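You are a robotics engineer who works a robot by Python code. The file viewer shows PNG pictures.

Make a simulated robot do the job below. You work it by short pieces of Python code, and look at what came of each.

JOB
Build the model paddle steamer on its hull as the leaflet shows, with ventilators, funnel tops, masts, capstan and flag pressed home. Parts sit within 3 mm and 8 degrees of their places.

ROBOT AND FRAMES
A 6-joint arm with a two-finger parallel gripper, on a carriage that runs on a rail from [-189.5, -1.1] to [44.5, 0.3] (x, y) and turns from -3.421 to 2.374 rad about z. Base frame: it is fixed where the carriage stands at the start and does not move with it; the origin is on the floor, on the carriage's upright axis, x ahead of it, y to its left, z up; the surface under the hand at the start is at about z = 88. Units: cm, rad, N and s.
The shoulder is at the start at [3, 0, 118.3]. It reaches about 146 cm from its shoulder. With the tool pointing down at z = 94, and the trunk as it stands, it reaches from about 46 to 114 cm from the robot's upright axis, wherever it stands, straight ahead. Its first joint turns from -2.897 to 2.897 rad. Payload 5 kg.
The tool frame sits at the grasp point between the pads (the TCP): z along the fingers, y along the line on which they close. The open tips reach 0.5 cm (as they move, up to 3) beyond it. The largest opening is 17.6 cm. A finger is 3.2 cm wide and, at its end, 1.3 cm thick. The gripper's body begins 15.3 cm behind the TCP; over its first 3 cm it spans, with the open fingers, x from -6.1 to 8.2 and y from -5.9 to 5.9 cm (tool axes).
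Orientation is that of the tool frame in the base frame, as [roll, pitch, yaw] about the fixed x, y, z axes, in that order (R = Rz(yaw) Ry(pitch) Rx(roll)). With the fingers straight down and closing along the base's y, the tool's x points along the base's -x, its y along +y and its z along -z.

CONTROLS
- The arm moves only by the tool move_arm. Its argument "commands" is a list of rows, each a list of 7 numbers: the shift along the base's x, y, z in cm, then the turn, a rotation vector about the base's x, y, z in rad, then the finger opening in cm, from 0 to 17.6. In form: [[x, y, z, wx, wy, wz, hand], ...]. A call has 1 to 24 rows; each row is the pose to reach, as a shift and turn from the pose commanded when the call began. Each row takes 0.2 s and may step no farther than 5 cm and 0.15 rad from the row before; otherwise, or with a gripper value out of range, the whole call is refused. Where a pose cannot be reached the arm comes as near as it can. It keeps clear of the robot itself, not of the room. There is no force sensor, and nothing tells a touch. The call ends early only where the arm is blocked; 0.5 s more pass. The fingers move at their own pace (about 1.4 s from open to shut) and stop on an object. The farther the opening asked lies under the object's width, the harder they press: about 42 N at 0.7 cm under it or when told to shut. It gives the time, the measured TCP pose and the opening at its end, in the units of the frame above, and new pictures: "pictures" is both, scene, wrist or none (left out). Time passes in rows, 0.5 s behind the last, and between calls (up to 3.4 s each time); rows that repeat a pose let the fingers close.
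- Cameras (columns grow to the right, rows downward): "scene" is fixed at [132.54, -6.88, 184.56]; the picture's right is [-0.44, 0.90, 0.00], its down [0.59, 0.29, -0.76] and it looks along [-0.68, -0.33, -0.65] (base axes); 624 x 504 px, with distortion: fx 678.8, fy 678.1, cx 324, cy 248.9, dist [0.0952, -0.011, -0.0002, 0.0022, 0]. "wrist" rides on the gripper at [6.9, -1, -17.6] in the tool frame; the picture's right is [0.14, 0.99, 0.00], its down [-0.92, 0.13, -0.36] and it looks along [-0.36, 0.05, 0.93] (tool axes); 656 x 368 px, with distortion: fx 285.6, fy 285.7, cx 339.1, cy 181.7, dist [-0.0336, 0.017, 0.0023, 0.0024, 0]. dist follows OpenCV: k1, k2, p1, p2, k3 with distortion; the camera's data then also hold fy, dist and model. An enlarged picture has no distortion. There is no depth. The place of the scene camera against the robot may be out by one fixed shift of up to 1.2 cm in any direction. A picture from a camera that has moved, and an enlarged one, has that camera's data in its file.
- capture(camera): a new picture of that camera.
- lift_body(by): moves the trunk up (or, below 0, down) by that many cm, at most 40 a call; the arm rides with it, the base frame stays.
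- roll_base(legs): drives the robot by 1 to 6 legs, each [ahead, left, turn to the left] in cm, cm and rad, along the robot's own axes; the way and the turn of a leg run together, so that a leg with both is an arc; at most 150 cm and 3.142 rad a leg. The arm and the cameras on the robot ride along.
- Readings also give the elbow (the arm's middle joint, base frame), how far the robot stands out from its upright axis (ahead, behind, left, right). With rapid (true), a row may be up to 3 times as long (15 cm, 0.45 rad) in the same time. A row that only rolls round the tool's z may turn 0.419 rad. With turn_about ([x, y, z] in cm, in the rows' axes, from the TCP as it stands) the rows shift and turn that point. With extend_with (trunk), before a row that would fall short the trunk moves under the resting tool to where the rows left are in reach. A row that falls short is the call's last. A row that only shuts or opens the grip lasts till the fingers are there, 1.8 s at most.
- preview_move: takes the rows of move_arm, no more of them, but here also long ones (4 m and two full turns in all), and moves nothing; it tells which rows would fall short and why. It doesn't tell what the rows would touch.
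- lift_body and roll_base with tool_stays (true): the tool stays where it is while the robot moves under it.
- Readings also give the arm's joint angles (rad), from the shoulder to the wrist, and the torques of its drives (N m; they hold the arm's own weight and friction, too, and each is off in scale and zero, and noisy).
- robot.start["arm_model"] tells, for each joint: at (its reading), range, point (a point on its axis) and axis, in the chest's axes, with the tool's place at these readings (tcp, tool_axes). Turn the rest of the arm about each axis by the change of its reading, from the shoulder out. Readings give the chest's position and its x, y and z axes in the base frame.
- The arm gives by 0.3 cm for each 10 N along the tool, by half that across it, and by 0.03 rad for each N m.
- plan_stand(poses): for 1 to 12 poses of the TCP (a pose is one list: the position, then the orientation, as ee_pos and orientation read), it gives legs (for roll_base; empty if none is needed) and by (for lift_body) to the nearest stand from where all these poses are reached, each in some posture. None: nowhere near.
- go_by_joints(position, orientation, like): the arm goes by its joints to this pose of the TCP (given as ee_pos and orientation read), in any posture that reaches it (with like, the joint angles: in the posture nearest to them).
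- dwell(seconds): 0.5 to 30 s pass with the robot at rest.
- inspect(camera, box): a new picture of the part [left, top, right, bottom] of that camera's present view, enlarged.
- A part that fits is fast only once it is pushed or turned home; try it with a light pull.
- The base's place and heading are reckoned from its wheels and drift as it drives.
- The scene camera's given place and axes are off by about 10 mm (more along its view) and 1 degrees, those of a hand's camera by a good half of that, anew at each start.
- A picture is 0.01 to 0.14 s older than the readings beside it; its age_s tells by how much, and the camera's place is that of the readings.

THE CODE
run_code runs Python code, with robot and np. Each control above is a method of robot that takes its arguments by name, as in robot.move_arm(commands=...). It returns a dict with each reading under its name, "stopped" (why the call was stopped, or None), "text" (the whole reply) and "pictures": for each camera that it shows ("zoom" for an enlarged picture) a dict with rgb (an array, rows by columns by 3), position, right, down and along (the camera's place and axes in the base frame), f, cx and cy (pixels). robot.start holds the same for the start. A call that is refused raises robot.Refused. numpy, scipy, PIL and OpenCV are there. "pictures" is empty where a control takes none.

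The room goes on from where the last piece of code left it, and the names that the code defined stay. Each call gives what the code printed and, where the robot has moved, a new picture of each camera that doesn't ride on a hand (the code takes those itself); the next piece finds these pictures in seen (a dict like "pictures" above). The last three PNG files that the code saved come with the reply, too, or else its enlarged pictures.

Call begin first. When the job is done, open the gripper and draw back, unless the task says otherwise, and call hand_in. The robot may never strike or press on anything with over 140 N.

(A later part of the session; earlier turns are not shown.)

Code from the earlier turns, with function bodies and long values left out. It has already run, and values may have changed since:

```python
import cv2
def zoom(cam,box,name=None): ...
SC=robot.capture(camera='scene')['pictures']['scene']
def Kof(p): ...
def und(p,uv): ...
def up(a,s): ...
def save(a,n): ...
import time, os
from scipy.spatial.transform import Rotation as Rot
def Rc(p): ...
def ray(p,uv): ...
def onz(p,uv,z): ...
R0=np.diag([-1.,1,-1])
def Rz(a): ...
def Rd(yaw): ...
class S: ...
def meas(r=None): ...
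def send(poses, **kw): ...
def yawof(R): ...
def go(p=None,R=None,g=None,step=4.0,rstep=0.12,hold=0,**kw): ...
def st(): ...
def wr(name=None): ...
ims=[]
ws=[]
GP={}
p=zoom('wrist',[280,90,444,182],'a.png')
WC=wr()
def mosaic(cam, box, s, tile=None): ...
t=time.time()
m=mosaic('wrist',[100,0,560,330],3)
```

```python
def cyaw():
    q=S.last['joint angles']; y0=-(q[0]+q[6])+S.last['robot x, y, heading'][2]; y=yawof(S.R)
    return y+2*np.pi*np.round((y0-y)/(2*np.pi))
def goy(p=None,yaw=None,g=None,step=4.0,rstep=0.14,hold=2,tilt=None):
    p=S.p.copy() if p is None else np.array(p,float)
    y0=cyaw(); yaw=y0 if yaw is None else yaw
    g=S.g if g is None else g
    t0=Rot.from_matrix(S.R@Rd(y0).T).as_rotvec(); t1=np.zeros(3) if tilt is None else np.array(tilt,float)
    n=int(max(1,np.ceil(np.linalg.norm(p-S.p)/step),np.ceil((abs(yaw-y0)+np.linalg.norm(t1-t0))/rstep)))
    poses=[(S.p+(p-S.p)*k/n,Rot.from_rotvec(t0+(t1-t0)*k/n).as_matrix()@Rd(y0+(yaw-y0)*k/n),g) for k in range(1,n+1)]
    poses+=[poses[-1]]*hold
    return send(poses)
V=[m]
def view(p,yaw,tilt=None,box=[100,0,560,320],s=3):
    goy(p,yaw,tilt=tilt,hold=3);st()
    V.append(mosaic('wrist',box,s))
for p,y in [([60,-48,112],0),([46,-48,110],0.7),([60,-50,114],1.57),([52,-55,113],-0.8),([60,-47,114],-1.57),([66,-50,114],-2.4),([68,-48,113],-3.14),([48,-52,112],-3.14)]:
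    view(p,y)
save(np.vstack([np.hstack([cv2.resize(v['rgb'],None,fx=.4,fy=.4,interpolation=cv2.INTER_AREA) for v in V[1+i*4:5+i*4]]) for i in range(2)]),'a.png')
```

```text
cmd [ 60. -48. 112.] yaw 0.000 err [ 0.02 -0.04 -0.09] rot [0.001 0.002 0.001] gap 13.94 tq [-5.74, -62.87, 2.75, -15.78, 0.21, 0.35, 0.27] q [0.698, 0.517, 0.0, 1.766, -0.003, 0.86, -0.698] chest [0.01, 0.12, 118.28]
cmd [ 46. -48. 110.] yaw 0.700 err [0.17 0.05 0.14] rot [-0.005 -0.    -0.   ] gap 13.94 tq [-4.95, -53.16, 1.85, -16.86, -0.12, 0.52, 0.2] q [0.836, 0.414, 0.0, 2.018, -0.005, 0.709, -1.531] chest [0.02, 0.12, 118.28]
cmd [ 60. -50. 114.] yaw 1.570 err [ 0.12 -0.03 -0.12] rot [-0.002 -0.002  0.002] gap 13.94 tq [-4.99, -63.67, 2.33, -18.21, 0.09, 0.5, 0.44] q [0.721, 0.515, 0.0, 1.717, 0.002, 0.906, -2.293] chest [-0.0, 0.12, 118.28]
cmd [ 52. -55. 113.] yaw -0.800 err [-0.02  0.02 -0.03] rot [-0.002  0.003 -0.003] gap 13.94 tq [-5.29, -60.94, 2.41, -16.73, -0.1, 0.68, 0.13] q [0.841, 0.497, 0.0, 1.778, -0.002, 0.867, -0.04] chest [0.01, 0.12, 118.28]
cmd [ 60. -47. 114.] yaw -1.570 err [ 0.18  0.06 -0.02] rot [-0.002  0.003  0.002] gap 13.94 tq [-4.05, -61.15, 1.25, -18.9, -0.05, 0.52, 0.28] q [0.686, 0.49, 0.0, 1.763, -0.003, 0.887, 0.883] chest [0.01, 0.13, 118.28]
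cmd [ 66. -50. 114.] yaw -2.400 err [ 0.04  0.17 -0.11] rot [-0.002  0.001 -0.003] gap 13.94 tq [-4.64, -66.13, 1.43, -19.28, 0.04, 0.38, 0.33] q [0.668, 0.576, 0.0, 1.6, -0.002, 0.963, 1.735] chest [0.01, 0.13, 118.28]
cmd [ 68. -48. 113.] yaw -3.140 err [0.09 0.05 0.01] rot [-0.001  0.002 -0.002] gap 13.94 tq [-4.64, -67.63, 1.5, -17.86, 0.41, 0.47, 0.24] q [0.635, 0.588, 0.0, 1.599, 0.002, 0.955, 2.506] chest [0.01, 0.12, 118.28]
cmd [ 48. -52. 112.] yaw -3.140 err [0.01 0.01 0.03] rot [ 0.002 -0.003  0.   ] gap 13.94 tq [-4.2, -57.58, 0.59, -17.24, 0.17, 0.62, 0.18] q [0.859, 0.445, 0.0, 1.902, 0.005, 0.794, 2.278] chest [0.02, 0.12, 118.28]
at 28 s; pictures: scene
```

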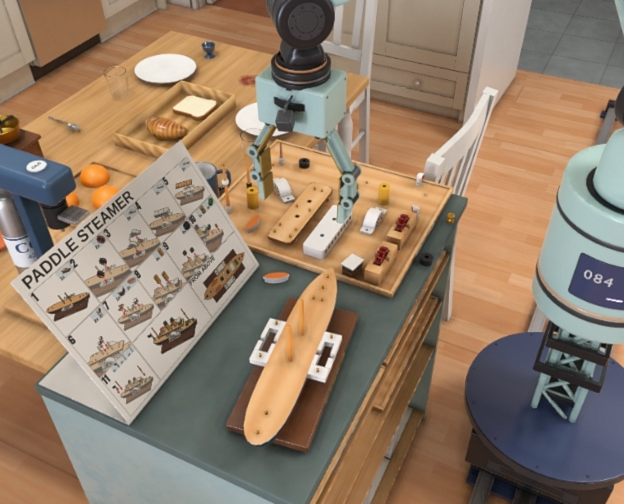

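```python
for p,y in [([32,-58,110],-3.14),([24,-50,108],-3.14),([20,-62,110],-3.14),([22,-58,110],-2.3),([20,-64,110],-1.57),([20,-50,108],-1.57),([18,-58,110],-0.8),([14,-62,108],0),([16,-50,106],0),([22,-55,110],0.7),([22,-56,110],1.5)]:
    view(p,y)
print(len(V))
save(V[9]['rgb'],'a.png');save(V[13]['rgb'],'b.png');save(V[17]['rgb'],'c.png')
```

```text
cmd [ 32. -58. 110.] yaw -3.140 err [0.15 0.12 0.06] rot [ 0.002 -0.003  0.   ] gap 13.94 tq [-6.0, -52.76, 1.95, -14.36, 0.18, 0.64, 0.57] q [1.108, 0.417, 0.0, 2.007, 0.005, 0.716, 2.028] chest [0.01, 0.12, 118.28]
cmd [ 24. -50. 108.] yaw -3.140 err [ 0.08  0.27 -0.07] rot [-0.002 -0.004 -0.001] gap 13.94 tq [-4.73, -46.42, 2.6, -13.26, 0.26, 0.4, 0.15] q [1.173, 0.323, 0.0, 2.25, 0.003, 0.565, 1.965] chest [0.01, 0.12, 118.28]
cmd [ 20. -62. 110.] yaw -3.140 err [ 0.01 -0.01 -0.02] rot [ 0.001 -0.002  0.   ] gap 13.94 tq [-5.29, -54.75, 2.98, -15.83, 0.23, 0.53, 0.38] q [1.304, 0.414, 0.0, 2.016, 0.003, 0.714, 1.834] chest [0.01, 0.12, 118.28]
cmd [ 22. -58. 110.] yaw -2.300 err [-0.11  0.01 -0.12] rot [-0.    -0.002  0.003] gap 13.94 tq [-4.13, -51.46, 2.31, -14.95, 0.28, 0.57, 0.15] q [1.253, 0.375, 0.0, 2.089, 0.0, 0.675, 1.045] chest [-0.0, 0.12, 118.28]
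cmd [ 20. -64. 110.] yaw -1.570 err [-0.13 -0.02  0.03] rot [ 0.002  0.001 -0.001] gap 13.94 tq [-5.16, -55.8, 2.45, -15.18, 0.04, 0.22, 0.5] q [1.311, 0.435, 0.0, 1.976, 0.0, 0.731, 0.258] chest [0.01, 0.12, 118.28]
cmd [ 20. -50. 108.] yaw -1.570 err [ 0.11 -0.06 -0.25] rot [-0.     0.002 -0.001] gap 13.94 tq [-5.17, -45.08, 1.35, -11.69, 0.11, 0.49, 0.39] q [1.241, 0.309, 0.0, 2.274, -0.003, 0.555, 0.332] chest [0.01, 0.12, 118.28]
cmd [ 18. -58. 110.] yaw -0.800 err [-0.01  0.02 -0.13] rot [ 0.002 -0.003  0.001] gap 13.94 tq [-5.41, -50.4, 1.59, -13.62, 0.19, 0.54, 0.18] q [1.318, 0.363, 0.0, 2.11, 0.003, 0.668, -0.522] chest [0.01, 0.12, 118.28]
cmd [ 14. -62. 108.] yaw 0.000 err [ 0.05  0.16 -0.07] rot [ 0.002 -0.002  0.002] gap 13.94 tq [-6.43, -54.12, 2.48, -14.7, 0.16, 0.43, 0.38] q [1.396, 0.422, 0.0, 2.063, 0.003, 0.66, -1.4] chest [0.01, 0.14, 118.28]
cmd [ 16. -50. 106.] yaw 0.000 err [0.08 0.1  0.12] rot [-0.002 -0.001 -0.001] gap 13.94 tq [-4.53, -44.61, 1.39, -11.86, 0.14, 0.63, 0.39] q [1.314, 0.326, 0.0, 2.316, 0.002, 0.499, -1.316] chest [-0.0, 0.11, 118.28]
cmd [ 22. -55. 110.] yaw 0.700 err [-0.07  0.   -0.09] rot [ 0.004  0.003 -0.   ] gap 13.94 tq [-2.89, -49.58, 1.47, -14.01, 0.13, 0.32, 0.43] q [1.236, 0.346, 0.0, 2.145, -0.005, 0.654, -1.932] chest [-0.0, 0.12, 118.28]
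cmd [ 22. -56. 110.] yaw 1.500 err [ 0.07  0.12 -0.04] rot [ 0.003  0.004 -0.006] gap 13.94 tq [-4.17, -49.7, 1.74, -14.88, 0.01, 0.42, 0.42] q [1.239, 0.354, 0.0, 2.126, -0.005, 0.663, -2.731] chest [0.01, 0.12, 118.28]
20
at 47 s; pictures: scene, a.png, b.png, c.png
```

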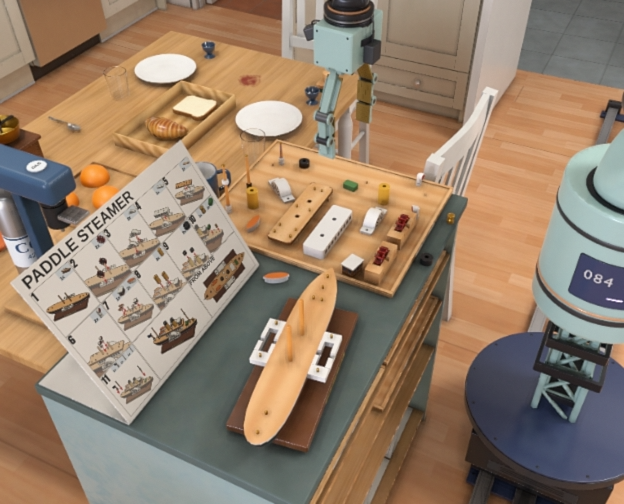

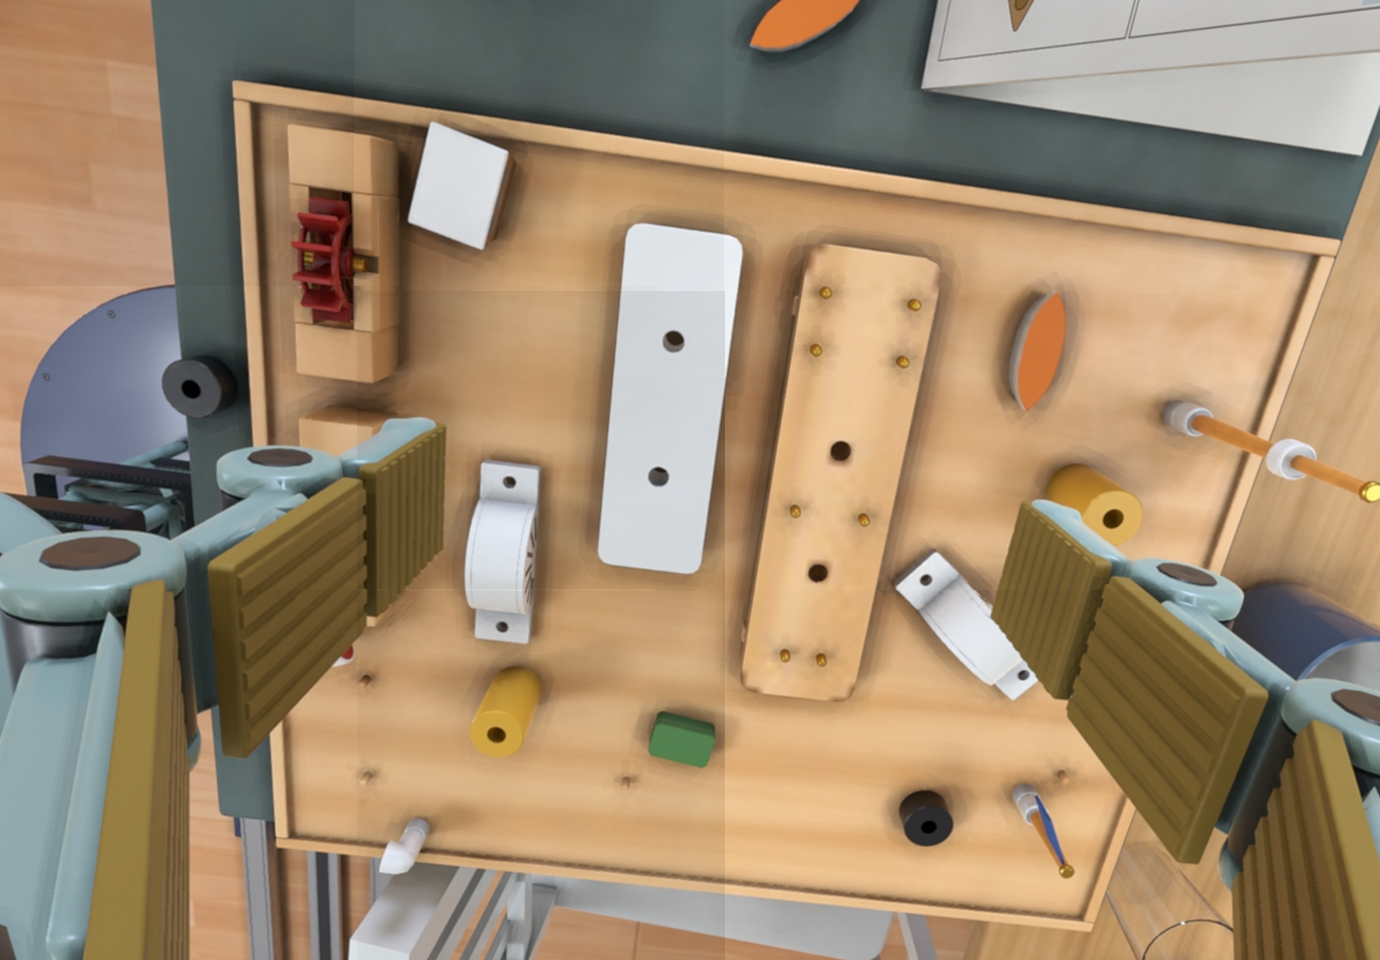

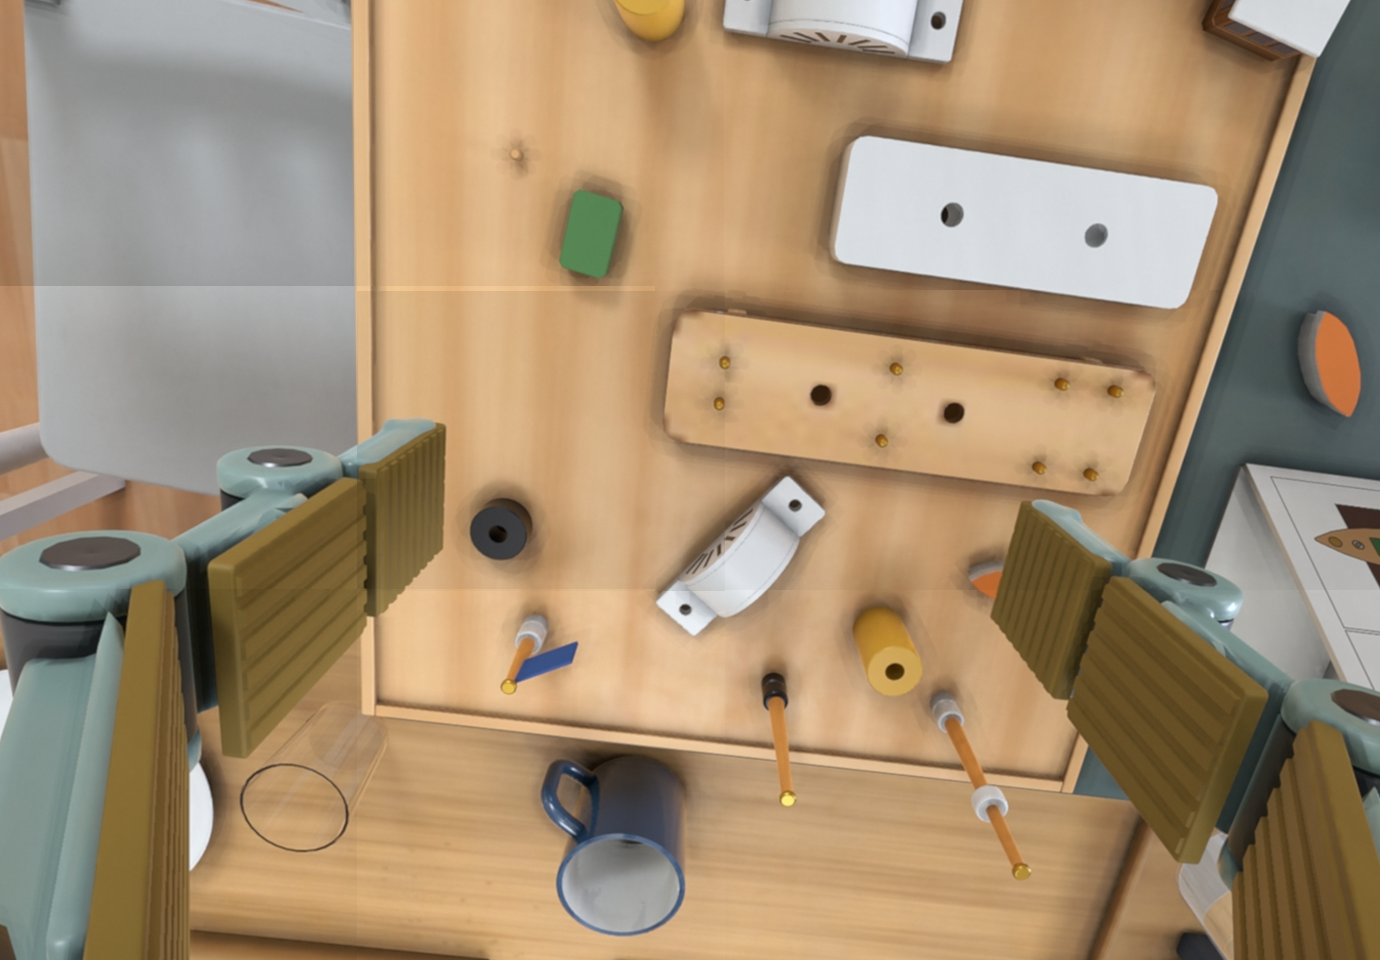

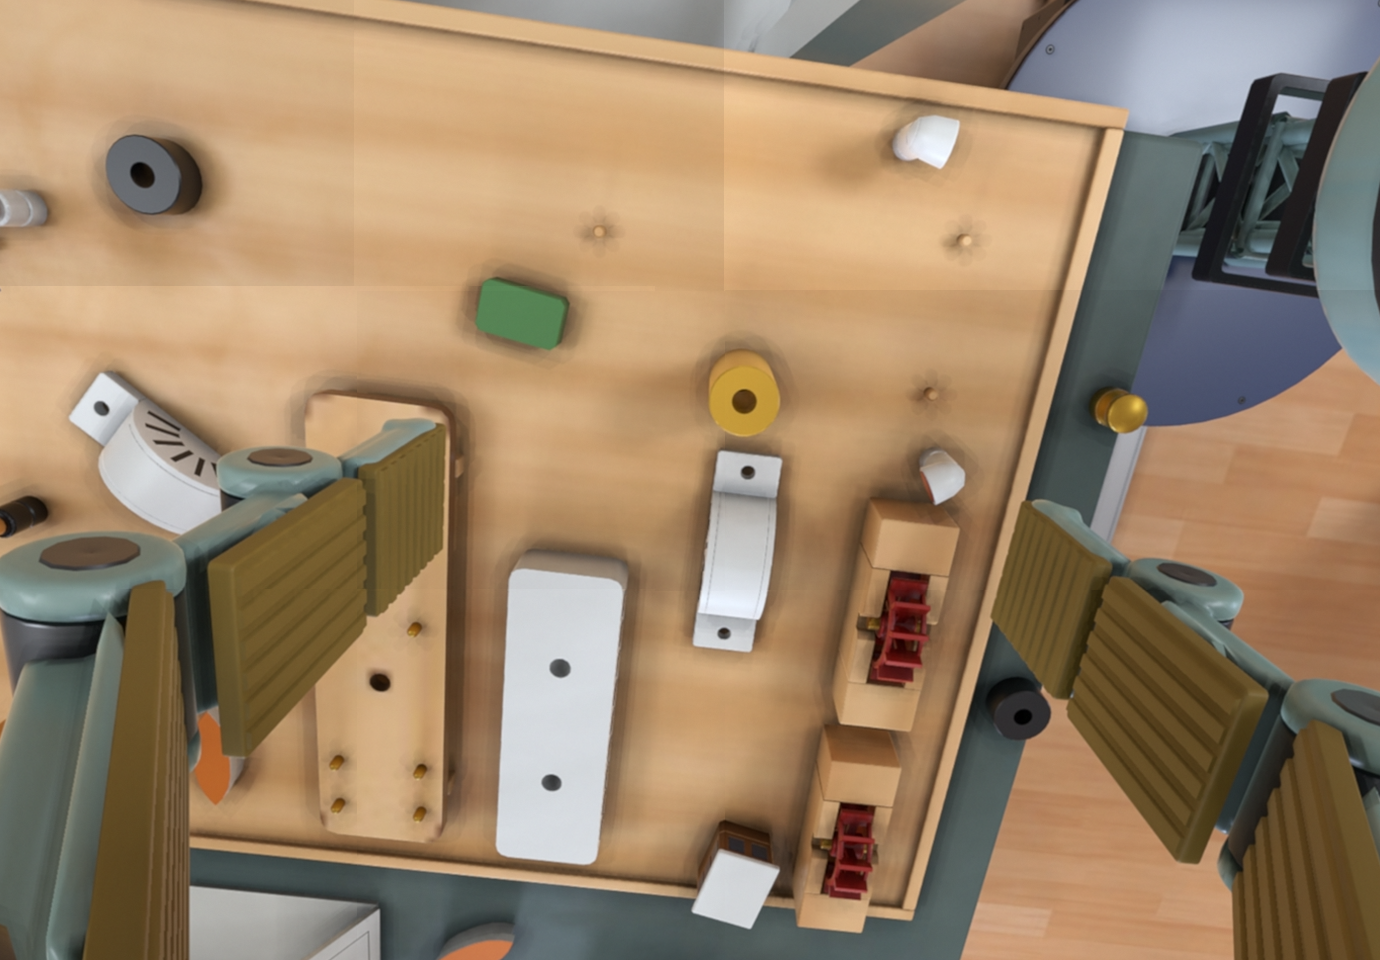

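```python
import pickle
sift=cv2.SIFT_create(nfeatures=5000,contrastThreshold=0.015)
# mask of robot parts: polygons in the 1380x960 mosaic
def robmask(v):
    m=np.full(v['rgb'].shape[:2],255,np.uint8)
    cv2.fillPoly(m,[np.array([[0,510],[200,500],[210,430],[340,430],[400,400],[460,405],[460,570],[260,775],[215,780],[205,1000],[0,1000]])],0)
    cv2.fillPoly(m,[np.array([[1010,485],[1090,490],[1140,545],[1260,560],[1270,650],[1380,660],[1380,1000],[1215,1000],[1180,885],[1050,720],[975,630]])],0)
    m[v['rgb'].sum(2)==0]=0
    return cv2.erode(m,np.ones((7,7),np.uint8))
def feats(v,mask=None):
    g=cv2.cvtColor(v['rgb'],cv2.COLOR_RGB2GRAY)
    k,d=sift.detectAndCompute(g,mask)
    d=np.sqrt(d/(d.sum(1,keepdims=True)+1e-9)).astype(np.float32)
    return np.array([x.pt for x in k]),d,np.array([x.size for x in k])
F=[feats(v,robmask(v)) for v in V]
print([len(f[0]) for f in F])
def pair(va,fa,vb,fb,tol=0.03):
    sim=fa[1]@fb[1].T
    j=sim.argmax(1); i2=sim.argmax(0)
    s=np.partition(sim,-2,axis=1)[:,-2:]
    d1=np.sqrt(np.maximum(0,2-2*s[:,1]));d2=np.sqrt(np.maximum(1e-9,2-2*s[:,0]))
    ok=(i2[j]==np.arange(len(j)))&(d1<0.8*d2)
    ia=np.where(ok)[0];ib=j[ok]
    if len(ia)<10: return []
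    oa,da=ray(va,fa[0][ia]);ob,db=ray(vb,fb[0][ib])
    n=np.cross(ob-oa,da);n/=np.linalg.norm(n,axis=1)[:,None]
    e=np.abs((n*db).sum(1))
    k=e<tol
    ia,ib=ia[k],ib[k]
    if len(ia)<12: return []
    E,inl=cv2.findEssentialMat(und(va,fa[0][ia]),und(vb,fb[0][ib]),np.eye(3),cv2.RANSAC,0.999,1.5/850)
    inl=inl.ravel()>0
    if inl.sum()<12: return []
    return list(zip(ia[inl],ib[inl]))
M={}
for a in range(len(V)):
    for b in range(a+1,len(V)):
        mm=pair(V[a],F[a],V[b],F[b])
        if mm: M[a,b]=mm
A=np.zeros((len(V),len(V)),int)
for (a,b),mm in M.items():A[a,b]=A[b,a]=len(mm)
print(A)
```

```text
[2299, 1914, 2037, 995, 2539, 2639, 2606, 2402, 2183, 1253, 1423, 1322, 1243, 977, 1150, 1362, 1268, 1222, 1496, 1148]
[[  0 179 189  48 490 252 105 109 177  37  16   0  12   0   0   0   0  12   0   0]
 [179   0 156  53 311 425 388 137 261   0   0   0   0   0   0   0   0   0   0   0]
 [189 156   0  52 197 125  72  34 208  51  33   0   0   0   0  16   0  23  16  16]
 [ 48  53  52   0  27  64  57  51  47   0   0   0   0   0   0   0   0   0   0  14]
 [490 311 197  27   0 489 351 166 368  35  24   0  19   0   0  12   0   0   0   0]
 [252 425 125  64 489   0 664 425 220   0   0   0   0   0   0   0   0   0   0   0]
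 [105 388  72  57 351 664   0 443 162   0   0   0   0   0   0   0   0   0   0   0]
 [109 137  34  51 166 425 443   0  56   0   0   0   0   0   0   0   0   0   0   0]
 [177 261 208  47 368 220 162  56   0  61  52  18  31  15  16  25  16  21  20  16]
 [ 37   0  51   0  35   0   0   0  61   0  75  47  59  48  27  39  20  17  26  44]
 [ 16   0  33   0  24   0   0   0  52  75   0  45  77  21  51  32   0  26  27  31]
 [  0   0   0   0   0   0   0   0  18  47  45   0  59  59  21  36  22  16  72 134]
 [ 12   0   0   0  19   0   0   0  31  59  77  59   0  82  53  54  21  29  35  40]
 [  0   0   0   0   0   0   0   0  15  48  21  59  82   0  47  81  33  26  54  49]
 [  0   0   0   0   0   0   0   0  16  27  51  21  53  47   0  78  21  39  32  21]
 [  0   0  16   0  12   0   0   0  25  39  32  36  54  81  78   0  72 146  81  56]
 [  0   0   0   0   0   0   0   0  16  20   0  22  21  33  21  72   0  64  68  65]
 [ 12   0  23   0   0   0   0   0  21  17  26  16  29  26  39 146  64   0  43  29]
 [  0   0  16   0   0   0   0   0  20  26  27  72  35  54  32  81  68  43   0 166]
 [  0   0  16  14   0   0   0   0  16  44  31 134  40  49  21  56  65  29 166   0]]
at 47 s; pictures: none, as the robot has not moved
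```

```python
import scipy.sparse as sp, scipy.sparse.linalg as spl
from scipy.optimize import least_squares
def tracks(M):
    par={}
    def fd(x):
        while par.setdefault(x,x)!=x:
            par[x]=par[par[x]];x=par[x]
        return x
    for (a,b),mm in M.items():
        for i,j in mm: par[fd((a,i))]=fd((b,j))
    T={}
    for x in list(par): T.setdefault(fd(x),[]).append(x)
    return [t for t in T.values() if len(set(v for v,_ in t))==len(t)]
def tri(os_,ds):
    A=np.zeros((3,3));b=np.zeros(3)
    for o,d in zip(os_,ds):
        P=np.eye(3)-np.outer(d,d);A+=P;b+=P@o
    return np.linalg.solve(A,b)
def ortho(R):
    u,_,vt=np.linalg.svd(R);return u@vt
def skew(v):
    v=np.atleast_2d(v);o=np.zeros((len(v),3,3))
    o[:,0,1]=-v[:,2];o[:,0,2]=v[:,1];o[:,1,0]=v[:,2];o[:,1,2]=-v[:,0];o[:,2,0]=-v[:,1];o[:,2,1]=v[:,0];return o
def ex(v): return Rot.from_rotvec(v).as_matrix()
def lg(R): return Rot.from_matrix(R).as_rotvec()
# nominal hand-eye
Xr0=ortho(np.mean([v['meas'][1].T@Rc(v) for v in V],0));Xt0=np.mean([v['meas'][1].T@(v['position']-v['meas'][0]) for v in V],0)
print(Xr0,Xt0,np.std([v['meas'][1].T@(v['position']-v['meas'][0]) for v in V],0))
T=tracks(M);obs=[];P=[]
for t in T:
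    rs=[ray(V[a],F[a][0][i]) for a,i in t]
    X=tri([r[0] for r in rs],[r[1][0] for r in rs])
    if not(80<X[2]<115): continue
    ds=np.array([r[1][0] for r in rs])
    if (ds@ds.T).min()>np.cos(0.12): continue
    for a,i in t: obs.append((a,len(P),*und(V[a],F[a][0][i])[0],F[a][2][i]))
    P.append(X)
obs=np.array(obs);P=np.array(P);print(len(P),len(obs))
def BA(obs,P,CR,Cp,Xr,Xt,prior,sp_=0.08,sr=0.002,it=15,fs=1.0,freef=False,cs=(8,8,4,4,2,2,1)):
    nv=len(CR);vi=obs[:,0].astype(int);pi=obs[:,1].astype(int);P=P.copy();CR=CR.copy();Cp=Cp.copy()
    N=6*nv+7+3*len(P)
    sig=np.maximum(0.4,obs[:,4]*0.08)/850
    for k in range(it):
        d=P[pi]-Cp[vi];q=np.einsum('nji,nj->ni',CR[vi],d)
        u=q[:,:2]/q[:,2:];r=(fs*u-obs[:,2:4])/sig[:,None]
        c=cs[min(k,len(cs)-1)]*(3 if k<2 else 1.5)
        w=1/np.sqrt(1+(r**2).sum(1)/c**2)
        Jq=np.zeros((len(q),2,3));Jq[:,0,0]=Jq[:,1,1]=1/q[:,2];Jq[:,:,2]=-u/q[:,2:]
        Jq*=fs*(w/sig)[:,None,None]
        JP=np.einsum('nij,nkj->nik',Jq,CR[vi]);JR=JP@skew(d)
        Jf=u*(w/sig)[:,None]
        blk=np.concatenate([JR,-JP,JP,Jf[:,:,None]],2)
        cols=np.concatenate([6*vi[:,None]+np.arange(6),6*nv+7+3*pi[:,None]+np.arange(3),np.full((len(q),1),6*nv+6)],1)
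        J=sp.csr_matrix((blk.ravel(),(np.repeat(np.arange(2*len(q)),10),np.repeat(cols,2,0).ravel())),shape=(2*len(q),N))
        rr=(r*w[:,None]).ravel()
        Jp=np.zeros((6*nv+7,6*nv+7));rp=np.zeros(6*nv+7)
        for a in range(nv):
            if prior[a] is None: continue
            tp,tR=prior[a]
            rp[6*a:6*a+3]=lg(CR[a]@(tR@Xr).T)/sr;Jp[6*a:6*a+3,6*a:6*a+3]=np.eye(3)/sr;Jp[6*a:6*a+3,6*nv:6*nv+3]=-tR/sr
            Rt=CR[a]@Xr.T
            rp[6*a+3:6*a+6]=(Cp[a]-Rt@Xt-tp)/sp_;Jp[6*a+3:6*a+6,6*a+3:6*a+6]=np.eye(3)/sp_;Jp[6*a+3:6*a+6,6*nv+3:6*nv+6]=-Rt/sp_
            Jp[6*a+3:6*a+6,6*a:6*a+3]=skew(Rt@Xt)[0]/sp_;Jp[6*a+3:6*a+6,6*nv:6*nv+3]=-skew(Rt@Xt)[0]@Rt/sp_
        rp[6*nv+3:6*nv+6]=(Xt-Xt0)/0.5;Jp[6*nv+3:6*nv+6,6*nv+3:6*nv+6]=np.eye(3)/0.5
        sf=0.02 if freef else 1e-6
        rp[-1]=(fs-1)/sf;Jp[-1,-1]=1/sf
        J=sp.vstack([J,sp.hstack([sp.csr_matrix(Jp),sp.csr_matrix((len(rp),3*len(P)))])]).tocsr();rr=np.r_[rr,rp]
        Hh=(J.T@J).tocsr();g=J.T@rr;n0=6*nv+7
        Hpp=Hh[n0:,n0:].tobsr((3,3));Hi=sp.bsr_matrix((np.linalg.inv(Hpp.data+1e-3*np.eye(3)),Hpp.indices,Hpp.indptr),shape=Hpp.shape).tocsr()
        B=Hh[:n0,n0:];Sm=Hh[:n0,:n0].toarray()-(B@Hi@B.T).toarray()
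        dc=-np.linalg.solve(Sm,g[:n0]-B@(Hi@g[n0:]));dp=-Hi@(g[n0:]+B.T@dc)
        for a in range(nv): CR[a]=ex(dc[6*a:6*a+3])@CR[a];Cp[a]+=dc[6*a+3:6*a+6]
        Xr=ex(dc[6*nv:6*nv+3])@Xr;Xt=Xt+dc[6*nv+3:6*nv+6];fs+=dc[-1];P+=dp.reshape(-1,3)
    print('median px',np.median(np.linalg.norm(r,axis=1)*sig*850),'fs',fs,'Xt',Xt,'dR',lg(Xr@Xr0.T),'sd',np.sqrt(np.diag(np.linalg.inv(Sm)))[-7:].round(4))
    return P,CR,Cp,Xr,Xt,fs,np.linalg.norm(r,axis=1)
CR=np.array([ortho(Rc(v)) for v in V]);Cp=np.array([v['position'] for v in V],float)
res=BA(obs,P,CR,Cp,Xr0,Xt0,[v['meas'] for v in V],freef=True,it=20)
res=BA(obs,res[0],res[1],res[2],res[3],res[4],[v['meas'] for v in V],it=15)
P,CR,Cp,Xr,Xt,fs,e=res
E=[]
for a,v in enumerate(V):
    Rt=CR[a]@Xr.T;pt=Cp[a]-Rt@Xt
    E.append(np.r_[pt-v['meas'][0],lg(Rt@v['meas'][1].T)*1000,pt-v['cmd'][0],lg(Rt@v['cmd'][1].T)*1000])
E=np.array(E);print(E.round(2));print(E.mean(0),E.std(0))
```

```text
[[ 0.138 -0.923 -0.359]
 [ 0.99   0.129  0.05 ]
 [ 0.    -0.362  0.932]] [  6.925  -0.98  -17.576] [0.088 0.106 0.102]
3180 9668
median px 0.23405816446726607 fs 1.0006094688498548 Xt [  6.868  -1.262 -17.649] dR [-0.001  0.012  0.005] sd [0.001 0.001 0.001 0.023 0.022 0.373 0.   ]
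median px 0.23457711276428778 fs 1.0000000029732325 Xt [  6.858  -1.261 -17.649] dR [-0.001  0.013  0.005] sd [0.001 0.001 0.001 0.022 0.022 0.373 0.   ]
[[-0.02 -0.05  0.02 -0.88  0.12 -0.02  0.06  0.11 -0.09 -0.29  0.12  0.57]
 [ 0.01  0.04  0.03 -1.25  0.67  0.57  0.03 -0.   -0.06 -0.66  2.67  1.16]
 [-0.07  0.05 -0.14 -0.52  0.45 -0.29  0.1   0.1   0.   -5.2   0.43 -0.7 ]
 [ 0.02  0.02  0.07 -0.52 -0.88  0.97  0.14 -0.01 -0.05 -2.52 -2.47  2.56]
 [ 0.1   0.01 -0.02 -0.17 -2.43  1.36  0.08  0.03 -0.05 -1.95  0.85 -1.23]
 [-0.07 -0.02 -0.03 -1.21 -0.9   0.51  0.11  0.04 -0.05 -3.22  1.69  2.92]
 [ 0.02 -0.08  0.02 -0.16 -0.56 -0.01  0.06  0.09 -0.09 -1.95  0.51 -2.61]
 [ 0.01  0.01 -0.02  0.43 -1.79 -0.07  0.1   0.06 -0.01 -0.16  0.21 -1.66]
 [ 0.01  0.02 -0.04 -0.14  0.01 -0.16  0.02  0.03 -0.01  1.46 -2.99  0.25]
 [-0.14 -0.01 -0.05  1.51 -0.93 -1.31  0.01  0.11  0.01  3.1  -3.93 -0.9 ]
 [-0.02 -0.06  0.01  1.05  1.22 -0.1   0.06  0.21 -0.06 -0.54 -2.78 -0.69]
 [-0.03  0.1   0.02 -0.06 -0.64 -0.56 -0.02  0.09  0.    0.54 -2.64 -0.15]
 [ 0.1  -0.    0.03 -0.07  1.59 -1.95 -0.01  0.01 -0.09 -0.38 -0.26  1.46]
 [ 0.06  0.06 -0.02 -1.11  0.23  0.74 -0.07  0.04  0.01  0.89  0.83  0.15]
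 [-0.08  0.07  0.17 -0.77 -0.46  1.23  0.03  0.01 -0.08 -0.77  1.13  0.64]
 [ 0.02  0.01  0.07 -0.14  1.28 -1.08  0.01  0.03 -0.06  1.65 -1.99  0.33]
 [-0.03 -0.03 -0.    1.73  0.86 -0.89  0.02  0.13 -0.07  3.33 -1.14  0.7 ]
 [-0.02  0.04 -0.16  1.45 -0.54 -0.73  0.06  0.14 -0.04 -0.14 -1.54 -1.32]
 [ 0.1  -0.1   0.03  1.51  1.15 -0.14  0.03 -0.1  -0.06  5.02  4.11 -0.54]
 [ 0.01 -0.07  0.02 -0.61 -0.15  1.99  0.08  0.05 -0.02  2.72  4.21 -4.41]]
[ 0.     0.     0.     0.004 -0.086  0.003  0.046  0.058 -0.044  0.046 -0.15  -0.175] [0.059 0.051 0.068 0.937 1.028 0.945 0.049 0.066 0.033 2.367 2.238 1.638]
at 47 s; pictures: none, as the robot has not moved
```

```python
goy([35,-55,116],0)
for p,y,t in [([52,-55,114],0,[0.45,0,0]),([55,-50,114],0,[-0.45,0,0]),([50,-55,114],0,[0,0.45,0]),([55,-55,114],0,[0,-0.4,0]),([55,-55,114],-1.57,[0.4,0,0]),([55,-52,114],-1.57,[-0.45,0,0])]:
    view(p,y,tilt=t)
goy([20,-55,122],-1.57)
SM=mosaic('scene',[0,120,480,460],4)
save(cv2.resize(SM['rgb'],None,fx=.7,fy=.7,interpolation=cv2.INTER_AREA),'a.png')
```

```text
cmd [ 52. -55. 114.] yaw 0.000 err [0.   0.21 0.04] rot [-0.001  0.003 -0.001] gap 13.94 tq [-5.31, -69.35, 1.55, -17.25, 0.8, 2.1, 0.33] q [0.955, 0.663, 0.0, 1.504, 0.258, 1.358, -1.059] chest [0.01, 0.13, 118.28]
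cmd [ 55. -50. 114.] yaw 0.000 err [ 0.12  0.01 -0.06] rot [-0.003  0.001 -0.003] gap 13.94 tq [-5.65, -53.14, 1.98, -16.22, -0.74, 0.68, 0.16] q [0.597, 0.391, 0.0, 2.042, -0.737, 0.571, 0.007] chest [0.01, 0.12, 118.28]
cmd [ 50. -55. 114.] yaw 0.000 err [ 0.04  0.1  -0.08] rot [ 0.001 -0.001 -0.   ] gap 13.94 tq [-4.76, -68.54, 1.66, -17.47, -0.75, 1.66, 0.22] q [0.73, 0.63, 0.0, 1.573, -0.304, 1.299, -0.595] chest [0.01, 0.13, 118.28]
cmd [ 55. -55. 114.] yaw 0.000 err [ 0.07  0.13 -0.08] rot [ 0.005  0.002 -0.003] gap 13.94 tq [-5.41, -56.3, 1.96, -16.28, 0.91, 0.46, 0.29] q [0.953, 0.436, 0.0, 1.934, 0.583, 0.616, -1.403] chest [0.01, 0.12, 118.28]
cmd [ 55. -55. 114.] yaw -1.570 err [ 0.04  0.09 -0.07] rot [ 0.003 -0.001 -0.001] gap 13.94 tq [-3.28, -71.76, 1.58, -18.57, 1.08, 1.67, 0.18] q [0.918, 0.667, 0.0, 1.48, 0.25, 1.326, 0.552] chest [0.01, 0.12, 118.28]
cmd [ 55. -52. 114.] yaw -1.570 err [ 0.14  0.05 -0.09] rot [ 0.002  0.    -0.003] gap 13.94 tq [-4.76, -54.53, 0.98, -16.07, -0.68, 0.44, 0.25] q [0.623, 0.405, 0.0, 2.014, -0.716, 0.567, 1.531] chest [-0.0, 0.12, 118.28]
at 66 s; pictures: scene, a.png
```

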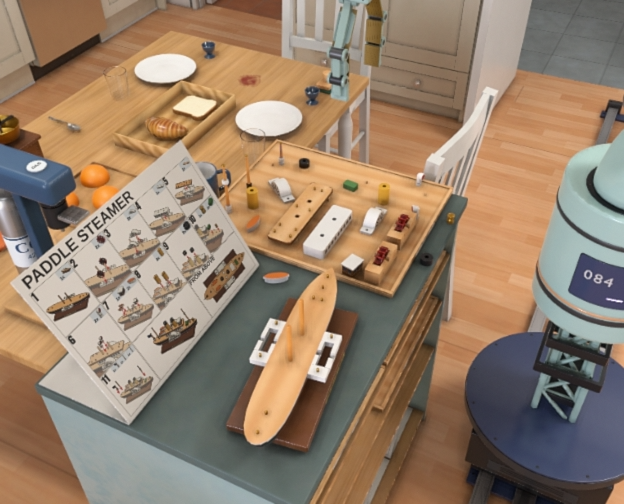

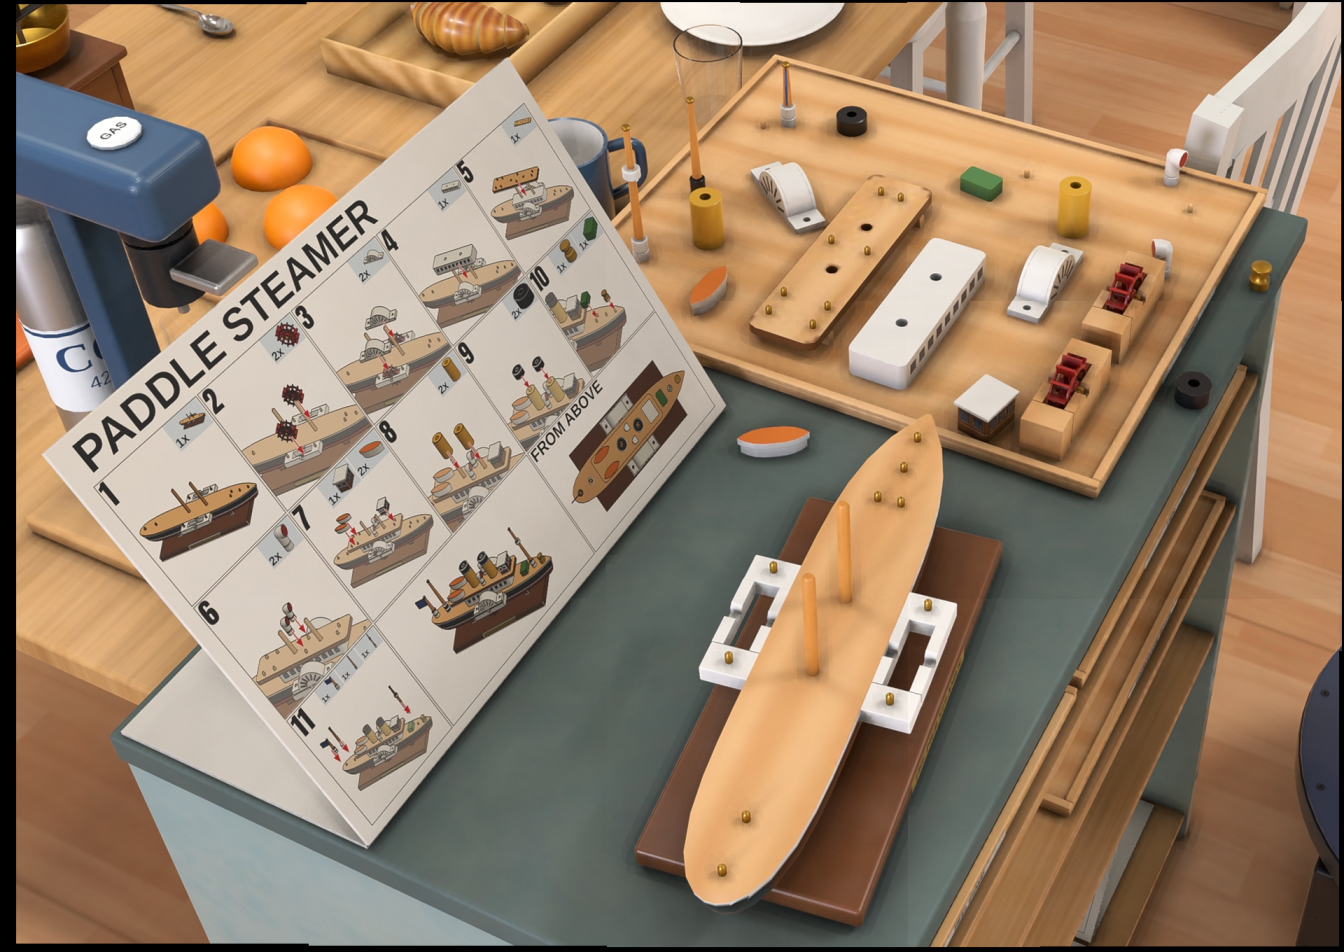

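```python
n0=len(F)
F+=[feats(v,robmask(v)) for v in V[n0:]]
for b in range(n0,len(V)):
    for a in range(b):
        mm=pair(V[a],F[a],V[b],F[b])
        if mm: M[a,b]=mm
def build(V,F,M,CR,Cp):
    T=tracks(M);obs=[];P=[];TT=[]
    for t in T:
        ds=[];os_=[]
        for a,i in t:
            d=CR[a]@np.r_[(F[a][0][i]-[V[a]['cx'],V[a]['cy']])/V[a]['f'],1];ds.append(d/np.linalg.norm(d));os_.append(Cp[a])
        ds=np.array(ds)
        if (ds@ds.T).min()>np.cos(0.12): continue
        X=tri(os_,ds)
        if not(80<X[2]<115): continue
        for a,i in t: obs.append((a,len(P),*((F[a][0][i]-[V[a]['cx'],V[a]['cy']])/V[a]['f']),F[a][2][i]))
        P.append(X);TT.append(t)
    return np.array(obs),np.array(P),TT
CR=np.array(list(CR)+[v['meas'][1]@Xr for v in V[n0:]]);Cp=np.array(list(Cp)+[v['meas'][0]+v['meas'][1]@Xt for v in V[n0:]])
obs,P,TT=build(V,F,M,CR,Cp)
P,CR,Cp,Xr,Xt,fs,e=BA(obs,P,CR,Cp,Xr,Xt,[v['meas'] for v in V],sp_=0.06,sr=0.001,it=20)
E=[]
for a,v in enumerate(V):
    Rt=CR[a]@Xr.T;pt=Cp[a]-Rt@Xt
    E.append(np.r_[pt-v['meas'][0],lg(Rt@v['meas'][1].T)*1000,pt-v['cmd'][0],lg(Rt@v['cmd'][1].T)*1000])
E=np.array(E);print(E[-6:].round(2));print(E.mean(0),E.std(0))
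# scene camera
FS=feats(SM);print(len(FS[0]))
good=np.ones(len(P),bool);good[obs[e>3,1].astype(int)]=False
D=np.array([F[a][1][i] for k,t in enumerate(TT) if good[k] for a,i in t]);Di=np.array([k for k,t in enumerate(TT) if good[k] for a,i in t])
sim=FS[1]@D.T;j=sim.argmax(1);ok=sim.max(1)>0.92
X3=P[Di[j[ok]]];u2=FS[0][ok]
q=(X3-SM['position'])@Rc(SM);pr=q[:,:2]/q[:,2:]*SM['f']+[SM['cx'],SM['cy']]
k=np.linalg.norm(pr-u2,axis=1)<120;print(k.sum(),np.median(pr[k]-u2[k],0))
X3,u2=X3[k],u2[k]
okk,rv,tv,inl=cv2.solvePnPRansac(X3,u2,Kof(SM),None,reprojectionError=2,iterationsCount=3000);inl=inl.ravel()
print(len(inl));SR=ex(rv.ravel()).T;Sp=-SR@tv.ravel();print(Sp,Sp-SM['position'],lg(SR@ortho(Rc(SM)).T))
print(X3[inl].min(0),X3[inl].max(0),(X3[inl][:,0]<38).sum())
```

```text
median px 0.22255688950957944 fs 1.0000000007111953 Xt [  6.852  -1.288 -18.482] dR [-0.001  0.012  0.004] sd [0.    0.    0.001 0.014 0.014 0.059 0.   ]
[[ 0.03 -0.08 -0.07  0.21  0.24  0.33  0.03  0.13 -0.03 -1.2   3.24 -0.26]
 [-0.05  0.05  0.01 -0.04  0.29  0.98  0.07  0.06 -0.05 -2.63  1.3  -1.61]
 [ 0.02 -0.03  0.09  0.78  0.27  0.99  0.06  0.07  0.01  2.22 -0.73  0.89]
 [ 0.05 -0.04  0.   -1.07  0.14  0.16  0.12  0.09 -0.08  4.09  2.12 -3.26]
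 [-0.02 -0.03  0.07 -0.61 -0.03  0.19  0.02  0.06 -0.    2.39 -1.18 -0.96]
 [-0.03 -0.07  0.04 -1.28  0.27  0.73  0.11 -0.02 -0.05  0.72  0.29 -1.97]]
[-0.     0.     0.    -0.002 -0.004 -0.021  0.051  0.067 -0.047  0.323  0.095 -0.563] [0.054 0.05  0.066 0.769 0.743 0.84  0.042 0.062 0.035 2.23  2.137 1.617]
5000
853 [10.036 24.29 ]
642
[130.943  -7.171 184.811] [-1.597 -0.291  0.251] [ 0.008 -0.017  0.002]
[  6.556 -78.545  88.966] [ 86.082 -33.873 112.054] 15
at 66 s; pictures: none, as the robot has not moved
```

```python
for a,v in enumerate(V): v['R']=CR[a];v['o']=Cp[a]
SM['R']=SR;SM['o']=Sp
OFF=np.array([0.05,0.067,-0.047])
def fix(d):
    if d['cam']=='scene': d['R']=SR.copy();d['o']=Sp.copy()
    else:
        mp,mR=d['meas'];cp,cR=d['cmd']
        tp=0.5*(mp+cp+OFF) if np.linalg.norm(mp-cp-OFF)<0.3 else mp
        d['R']=mR@Xr;d['o']=tp+mR@Xt
    return d
def toolpose(v):
    R=v['R']@Xr.T;return v['o']-R@Xt,R
def pj(v,X):
    q=(np.atleast_2d(X)-v['o'])@v['R'];return q[:,:2]/q[:,2:]*v['f']+[v['cx'],v['cy']]
def ry(v,uv):
    uv=np.atleast_2d(np.array(uv,float));d=np.c_[(uv-[v['cx'],v['cy']])/v['f'],np.ones(len(uv))]@v['R'].T
    return d/np.linalg.norm(d,axis=1)[:,None]
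def atz(v,uv,z):
    d=ry(v,uv);return v['o']+d*((z-v['o'][2])/d[:,2])[:,None]
def tr(*a):
    X=tri([v['o'] for v,_ in a],[ry(v,u)[0] for v,u in a])
    return X,[np.round(pj(v,X)[0]-u,1) for v,u in a]
def snap(cam,X,s=6,w=None,h=None):
    # sharp picture centred on the world point X
    base=WC if cam=='wrist' else SC
    d=fix(dict(cam=cam,meas=meas(),cmd=(S.p,S.R),f=base['f'],cx=base['cx'],cy=base['cy']))
    u=pj(d,X)[0];Hh,Ww=base['rgb'].shape[:2]
    w=w or int(round(Ww/s))-4;h=h or int(round(Hh/s))-4
    x0=int(np.clip(u[0]-w/2,0,Ww-w));y0=int(np.clip(u[1]-h/2,0,Hh-h))
    return fix(mosaic(cam,[x0,y0,x0+w,y0+h],s))
def crop(v,X,r,n=300,curves=None,col=(0,255,0)):
    u=pj(v,X)[0];dist=(np.array(X)-v['o'])@v['R'][:,2];rp=r/dist*v['f'];s=n/(2*rp)
    Mx=np.array([[s,0,n/2-s*u[0]],[0,s,n/2-s*u[1]]])
    im=cv2.warpAffine(v['rgb'],Mx,(n,n),flags=cv2.INTER_CUBIC)
    for c in (curves or []):
        q=pj(v,c)@Mx[:,:2].T+Mx[:,2]
        if len(q)==1: cv2.drawMarker(im,tuple(int(round(t)) for t in q[0]),col,cv2.MARKER_CROSS,9,1)
        else: cv2.polylines(im,[np.int32(np.round(q*16))],False,col,1,cv2.LINE_AA,4)
    return im
def draw(v,curves,col=(0,255,0)):
    im=v['rgb'].copy()
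    for c in curves:
        q=pj(v,c)
        if len(q)==1: cv2.drawMarker(im,tuple(int(round(t)) for t in q[0]),col,cv2.MARKER_CROSS,9,1)
        else: cv2.polylines(im,[np.int32(np.round(q*16))],False,col,1,cv2.LINE_AA,4)
    return im
def sheet(ims,cols=4):
    h=max(i.shape[0] for i in ims);w=max(i.shape[1] for i in ims)
    rows=-(-len(ims)//cols);o=np.zeros((rows*h,min(cols,len(ims))*w,3),np.uint8)
    for k,i in enumerate(ims): o[k//cols*h:k//cols*h+i.shape[0],k%cols*w:k%cols*w+i.shape[1]]=i
    return o
def lab(im,t):
    im=im.copy();cv2.putText(im,str(t),(4,16),0,0.55,(255,255,0),1,cv2.LINE_AA);return im
for a in V: a['mask']=robmask(a)
def sees(v,X,m=25):
    u=pj(v,X)[0].round().astype(int);Hh,Ww=v['rgb'].shape[:2]
    if (np.array(X)-v['o'])@v['R'][:,2]<1 or not(m<u[0]<Ww-m and m<u[1]<Hh-m): return False
    return 'mask' not in v or v['mask'][u[1]-m:u[1]+m,u[0]-m:u[0]+m].min()>0
k=1/0.7
pins0={'cap':((823,348),(918,437)),'fore':((821,410),(904,467)),'hL':((803,471),(877,496)),'hR':((836,471),(901,502)),'bLf':((719,617),(773,567)),'bLa':((720,739),(729,657)),'bRf':((910,614),(928,605)),'bRa':((902,737),(889,699)),'aft':((807,882),(746,817)),'flag':((806,928),(722,870)),'pf':((835,708),(843,506)),'pa':((830,819),(809,578))}
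PIN={}
for n,(a,b) in pins0.items():
    PIN[n],e_=tr((V[0],a),(SM,np.array(b)*k));print(n,PIN[n],e_)
save(sheet([lab(crop(v,PIN['hL'],2),i) for i,v in enumerate(V+[SM]) if sees(v,PIN['hL'])],5),'a.png')
```

```text
cap [ 47.961 -47.317  94.976] [array([ 0.3, -0.1]), array([-0.3,  0. ])]
fore [ 50.913 -46.895  94.953] [array([-0.,  0.]), array([ 0., -0.])]
hL [ 54.079 -47.27   94.953] [array([-0.6,  0.2]), array([ 0.7, -0. ])]
hR [ 53.859 -45.627  94.94 ] [array([-0.5,  0.2]), array([ 0.6, -0. ])]
bLf [ 62.577 -50.329  95.02 ] [array([-0.2,  0.1]), array([0.2, 0. ])]
bLa [ 70.066 -49.211  95.003] [array([ 0.5, -0.2]), array([-0.6, -0.1])]
bRf [ 61.053 -40.244  94.969] [array([ 0.3, -0.1]), array([-0.4,  0. ])]
bRa [ 68.602 -39.108  94.991] [array([-0.4,  0.1]), array([ 0.5, -0. ])]
aft [ 79.445 -42.624  94.922] [array([ 0., -0.]), array([-0., -0.])]
flag [ 82.983 -42.085  94.923] [array([-0.2,  0.1]), array([0.3, 0. ])]
pf [ 62.6   -45.123 103.007] [array([-0.3,  0.1]), array([0.4, 0. ])]
pa [ 68.522 -44.24  103.049] [array([ 0.3, -0.1]), array([-0.4, -0. ])]
at 66 s; pictures: a.png
```

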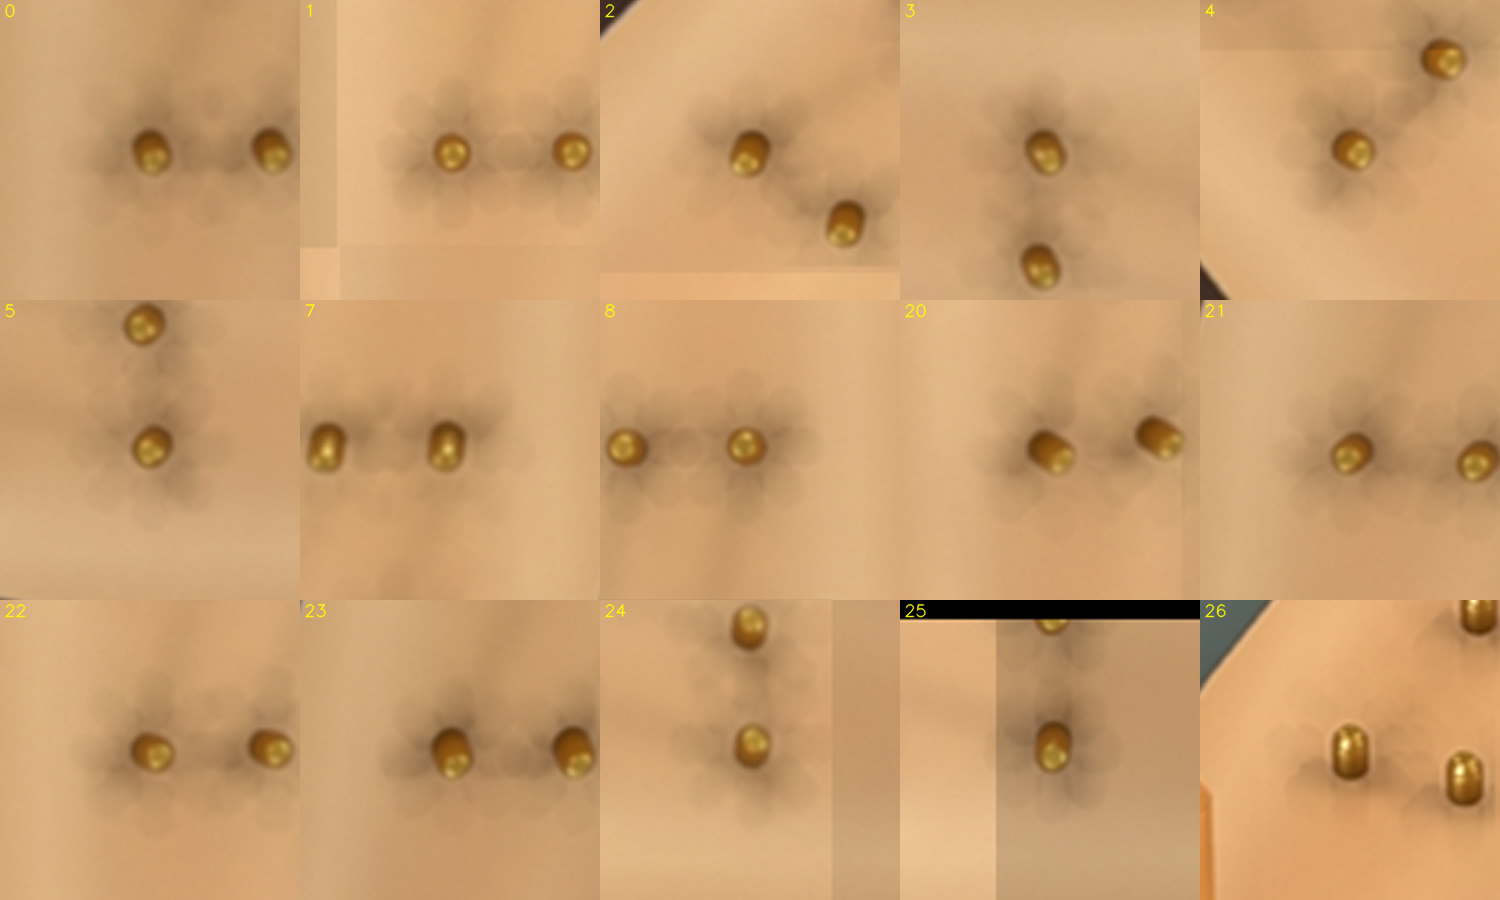

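```python
def pinblob(v,X,r=0.75,n=120):
    im=crop(v,X,r,n).astype(float)
    b=cv2.GaussianBlur(im[...,2],(0,0),1.0)
    yy,xx=np.mgrid[:n,:n];rr=np.hypot(xx-n/2,yy-n/2)/(n/2)*r
    bg=np.percentile(b[(rr>0.52)&(rr<0.72)],35);fg=np.percentile(b[rr<0.3],15)
    if bg-fg<25: return None
    m=((b<(bg+fg)/2)&(rr<0.72)).astype(np.uint8)
    cs,_=cv2.findContours(m,cv2.RETR_EXTERNAL,cv2.CHAIN_APPROX_NONE)
    if not cs: return None
    h=cv2.convexHull(max(cs,key=lambda c:cv2.contourArea(cv2.convexHull(c))));mo=cv2.moments(h)
    ar=mo['m00']*(2*r/n)**2
    if not 0.13<ar<0.45: return None
    c=np.array([mo['m10'],mo['m01']])/mo['m00']
    u=pj(v,X)[0];dist=(np.array(X)-v['o'])@v['R'][:,2];s=n/(2*r/dist*v['f'])
    return u+(c-n/2)/s
def multitri(views,X,fn,verbose=True):
    for it in range(2):
        ob=[(v,fn(v,X)) for v in views if sees(v,X,15)];ob=[(v,u) for v,u in ob if u is not None]
        f=lambda x:np.concatenate([pj(v,x)[0]-u for v,u in ob])
        r=least_squares(f,X,loss='soft_l1',f_scale=0.4);X=r.x
    if verbose: print(X,len(ob),np.median(np.abs(r.fun)).round(2))
    return X
for n in PIN:
    if n not in('pf','pa'):
        print(n,end=' ');PIN[n]=multitri(V+[SM],PIN[n],pinblob)
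d=PIN['cap']-PIN['flag'];HY=np.arctan2(d[1],d[0])
HO=(PIN['bLf']+PIN['bLa']+PIN['bRf']+PIN['bRa'])/4
print(HY,HO)
for n in PIN: print(n,Rz(-HY)@(PIN[n]-HO))
```

```text
cap [ 47.954 -47.346  94.879] 16 0.18
fore [ 50.923 -46.903  94.873] 16 0.21
hL [ 54.108 -47.228  94.872] 16 0.18
hR [ 53.87  -45.655  94.878] 14 0.19
bLf [ 62.56  -50.316  94.949] 14 0.16
bLa [ 70.084 -49.188  94.949] 11 0.16
bRf [ 61.052 -40.224  94.95 ] 13 0.19
bRa [ 68.573 -39.094  94.951] 10 0.19
aft [ 79.413 -42.634  94.868] 10 0.2
flag [ 82.966 -42.106  94.867] 7 0.11
-2.9930364688919466 [ 65.567 -44.705  94.95 ]
cap [17.811  0.005 -0.071]
fore [14.808  0.006 -0.076]
hL [11.707  0.799 -0.078]
hR [11.709 -0.792 -0.072]
bLf [ 3.805  5.103 -0.001]
bLa [-3.804  5.102 -0.001]
bRf [ 3.802 -5.101  0.   ]
bRa [-3.803 -5.104  0.002]
aft [-14.      0.     -0.082]
flag [-17.592   0.005  -0.083]
pf [ 2.997 -0.026  8.058]
pa [-2.991 -0.023  8.099]
at 66 s; pictures: none, as the robot has not moved
```

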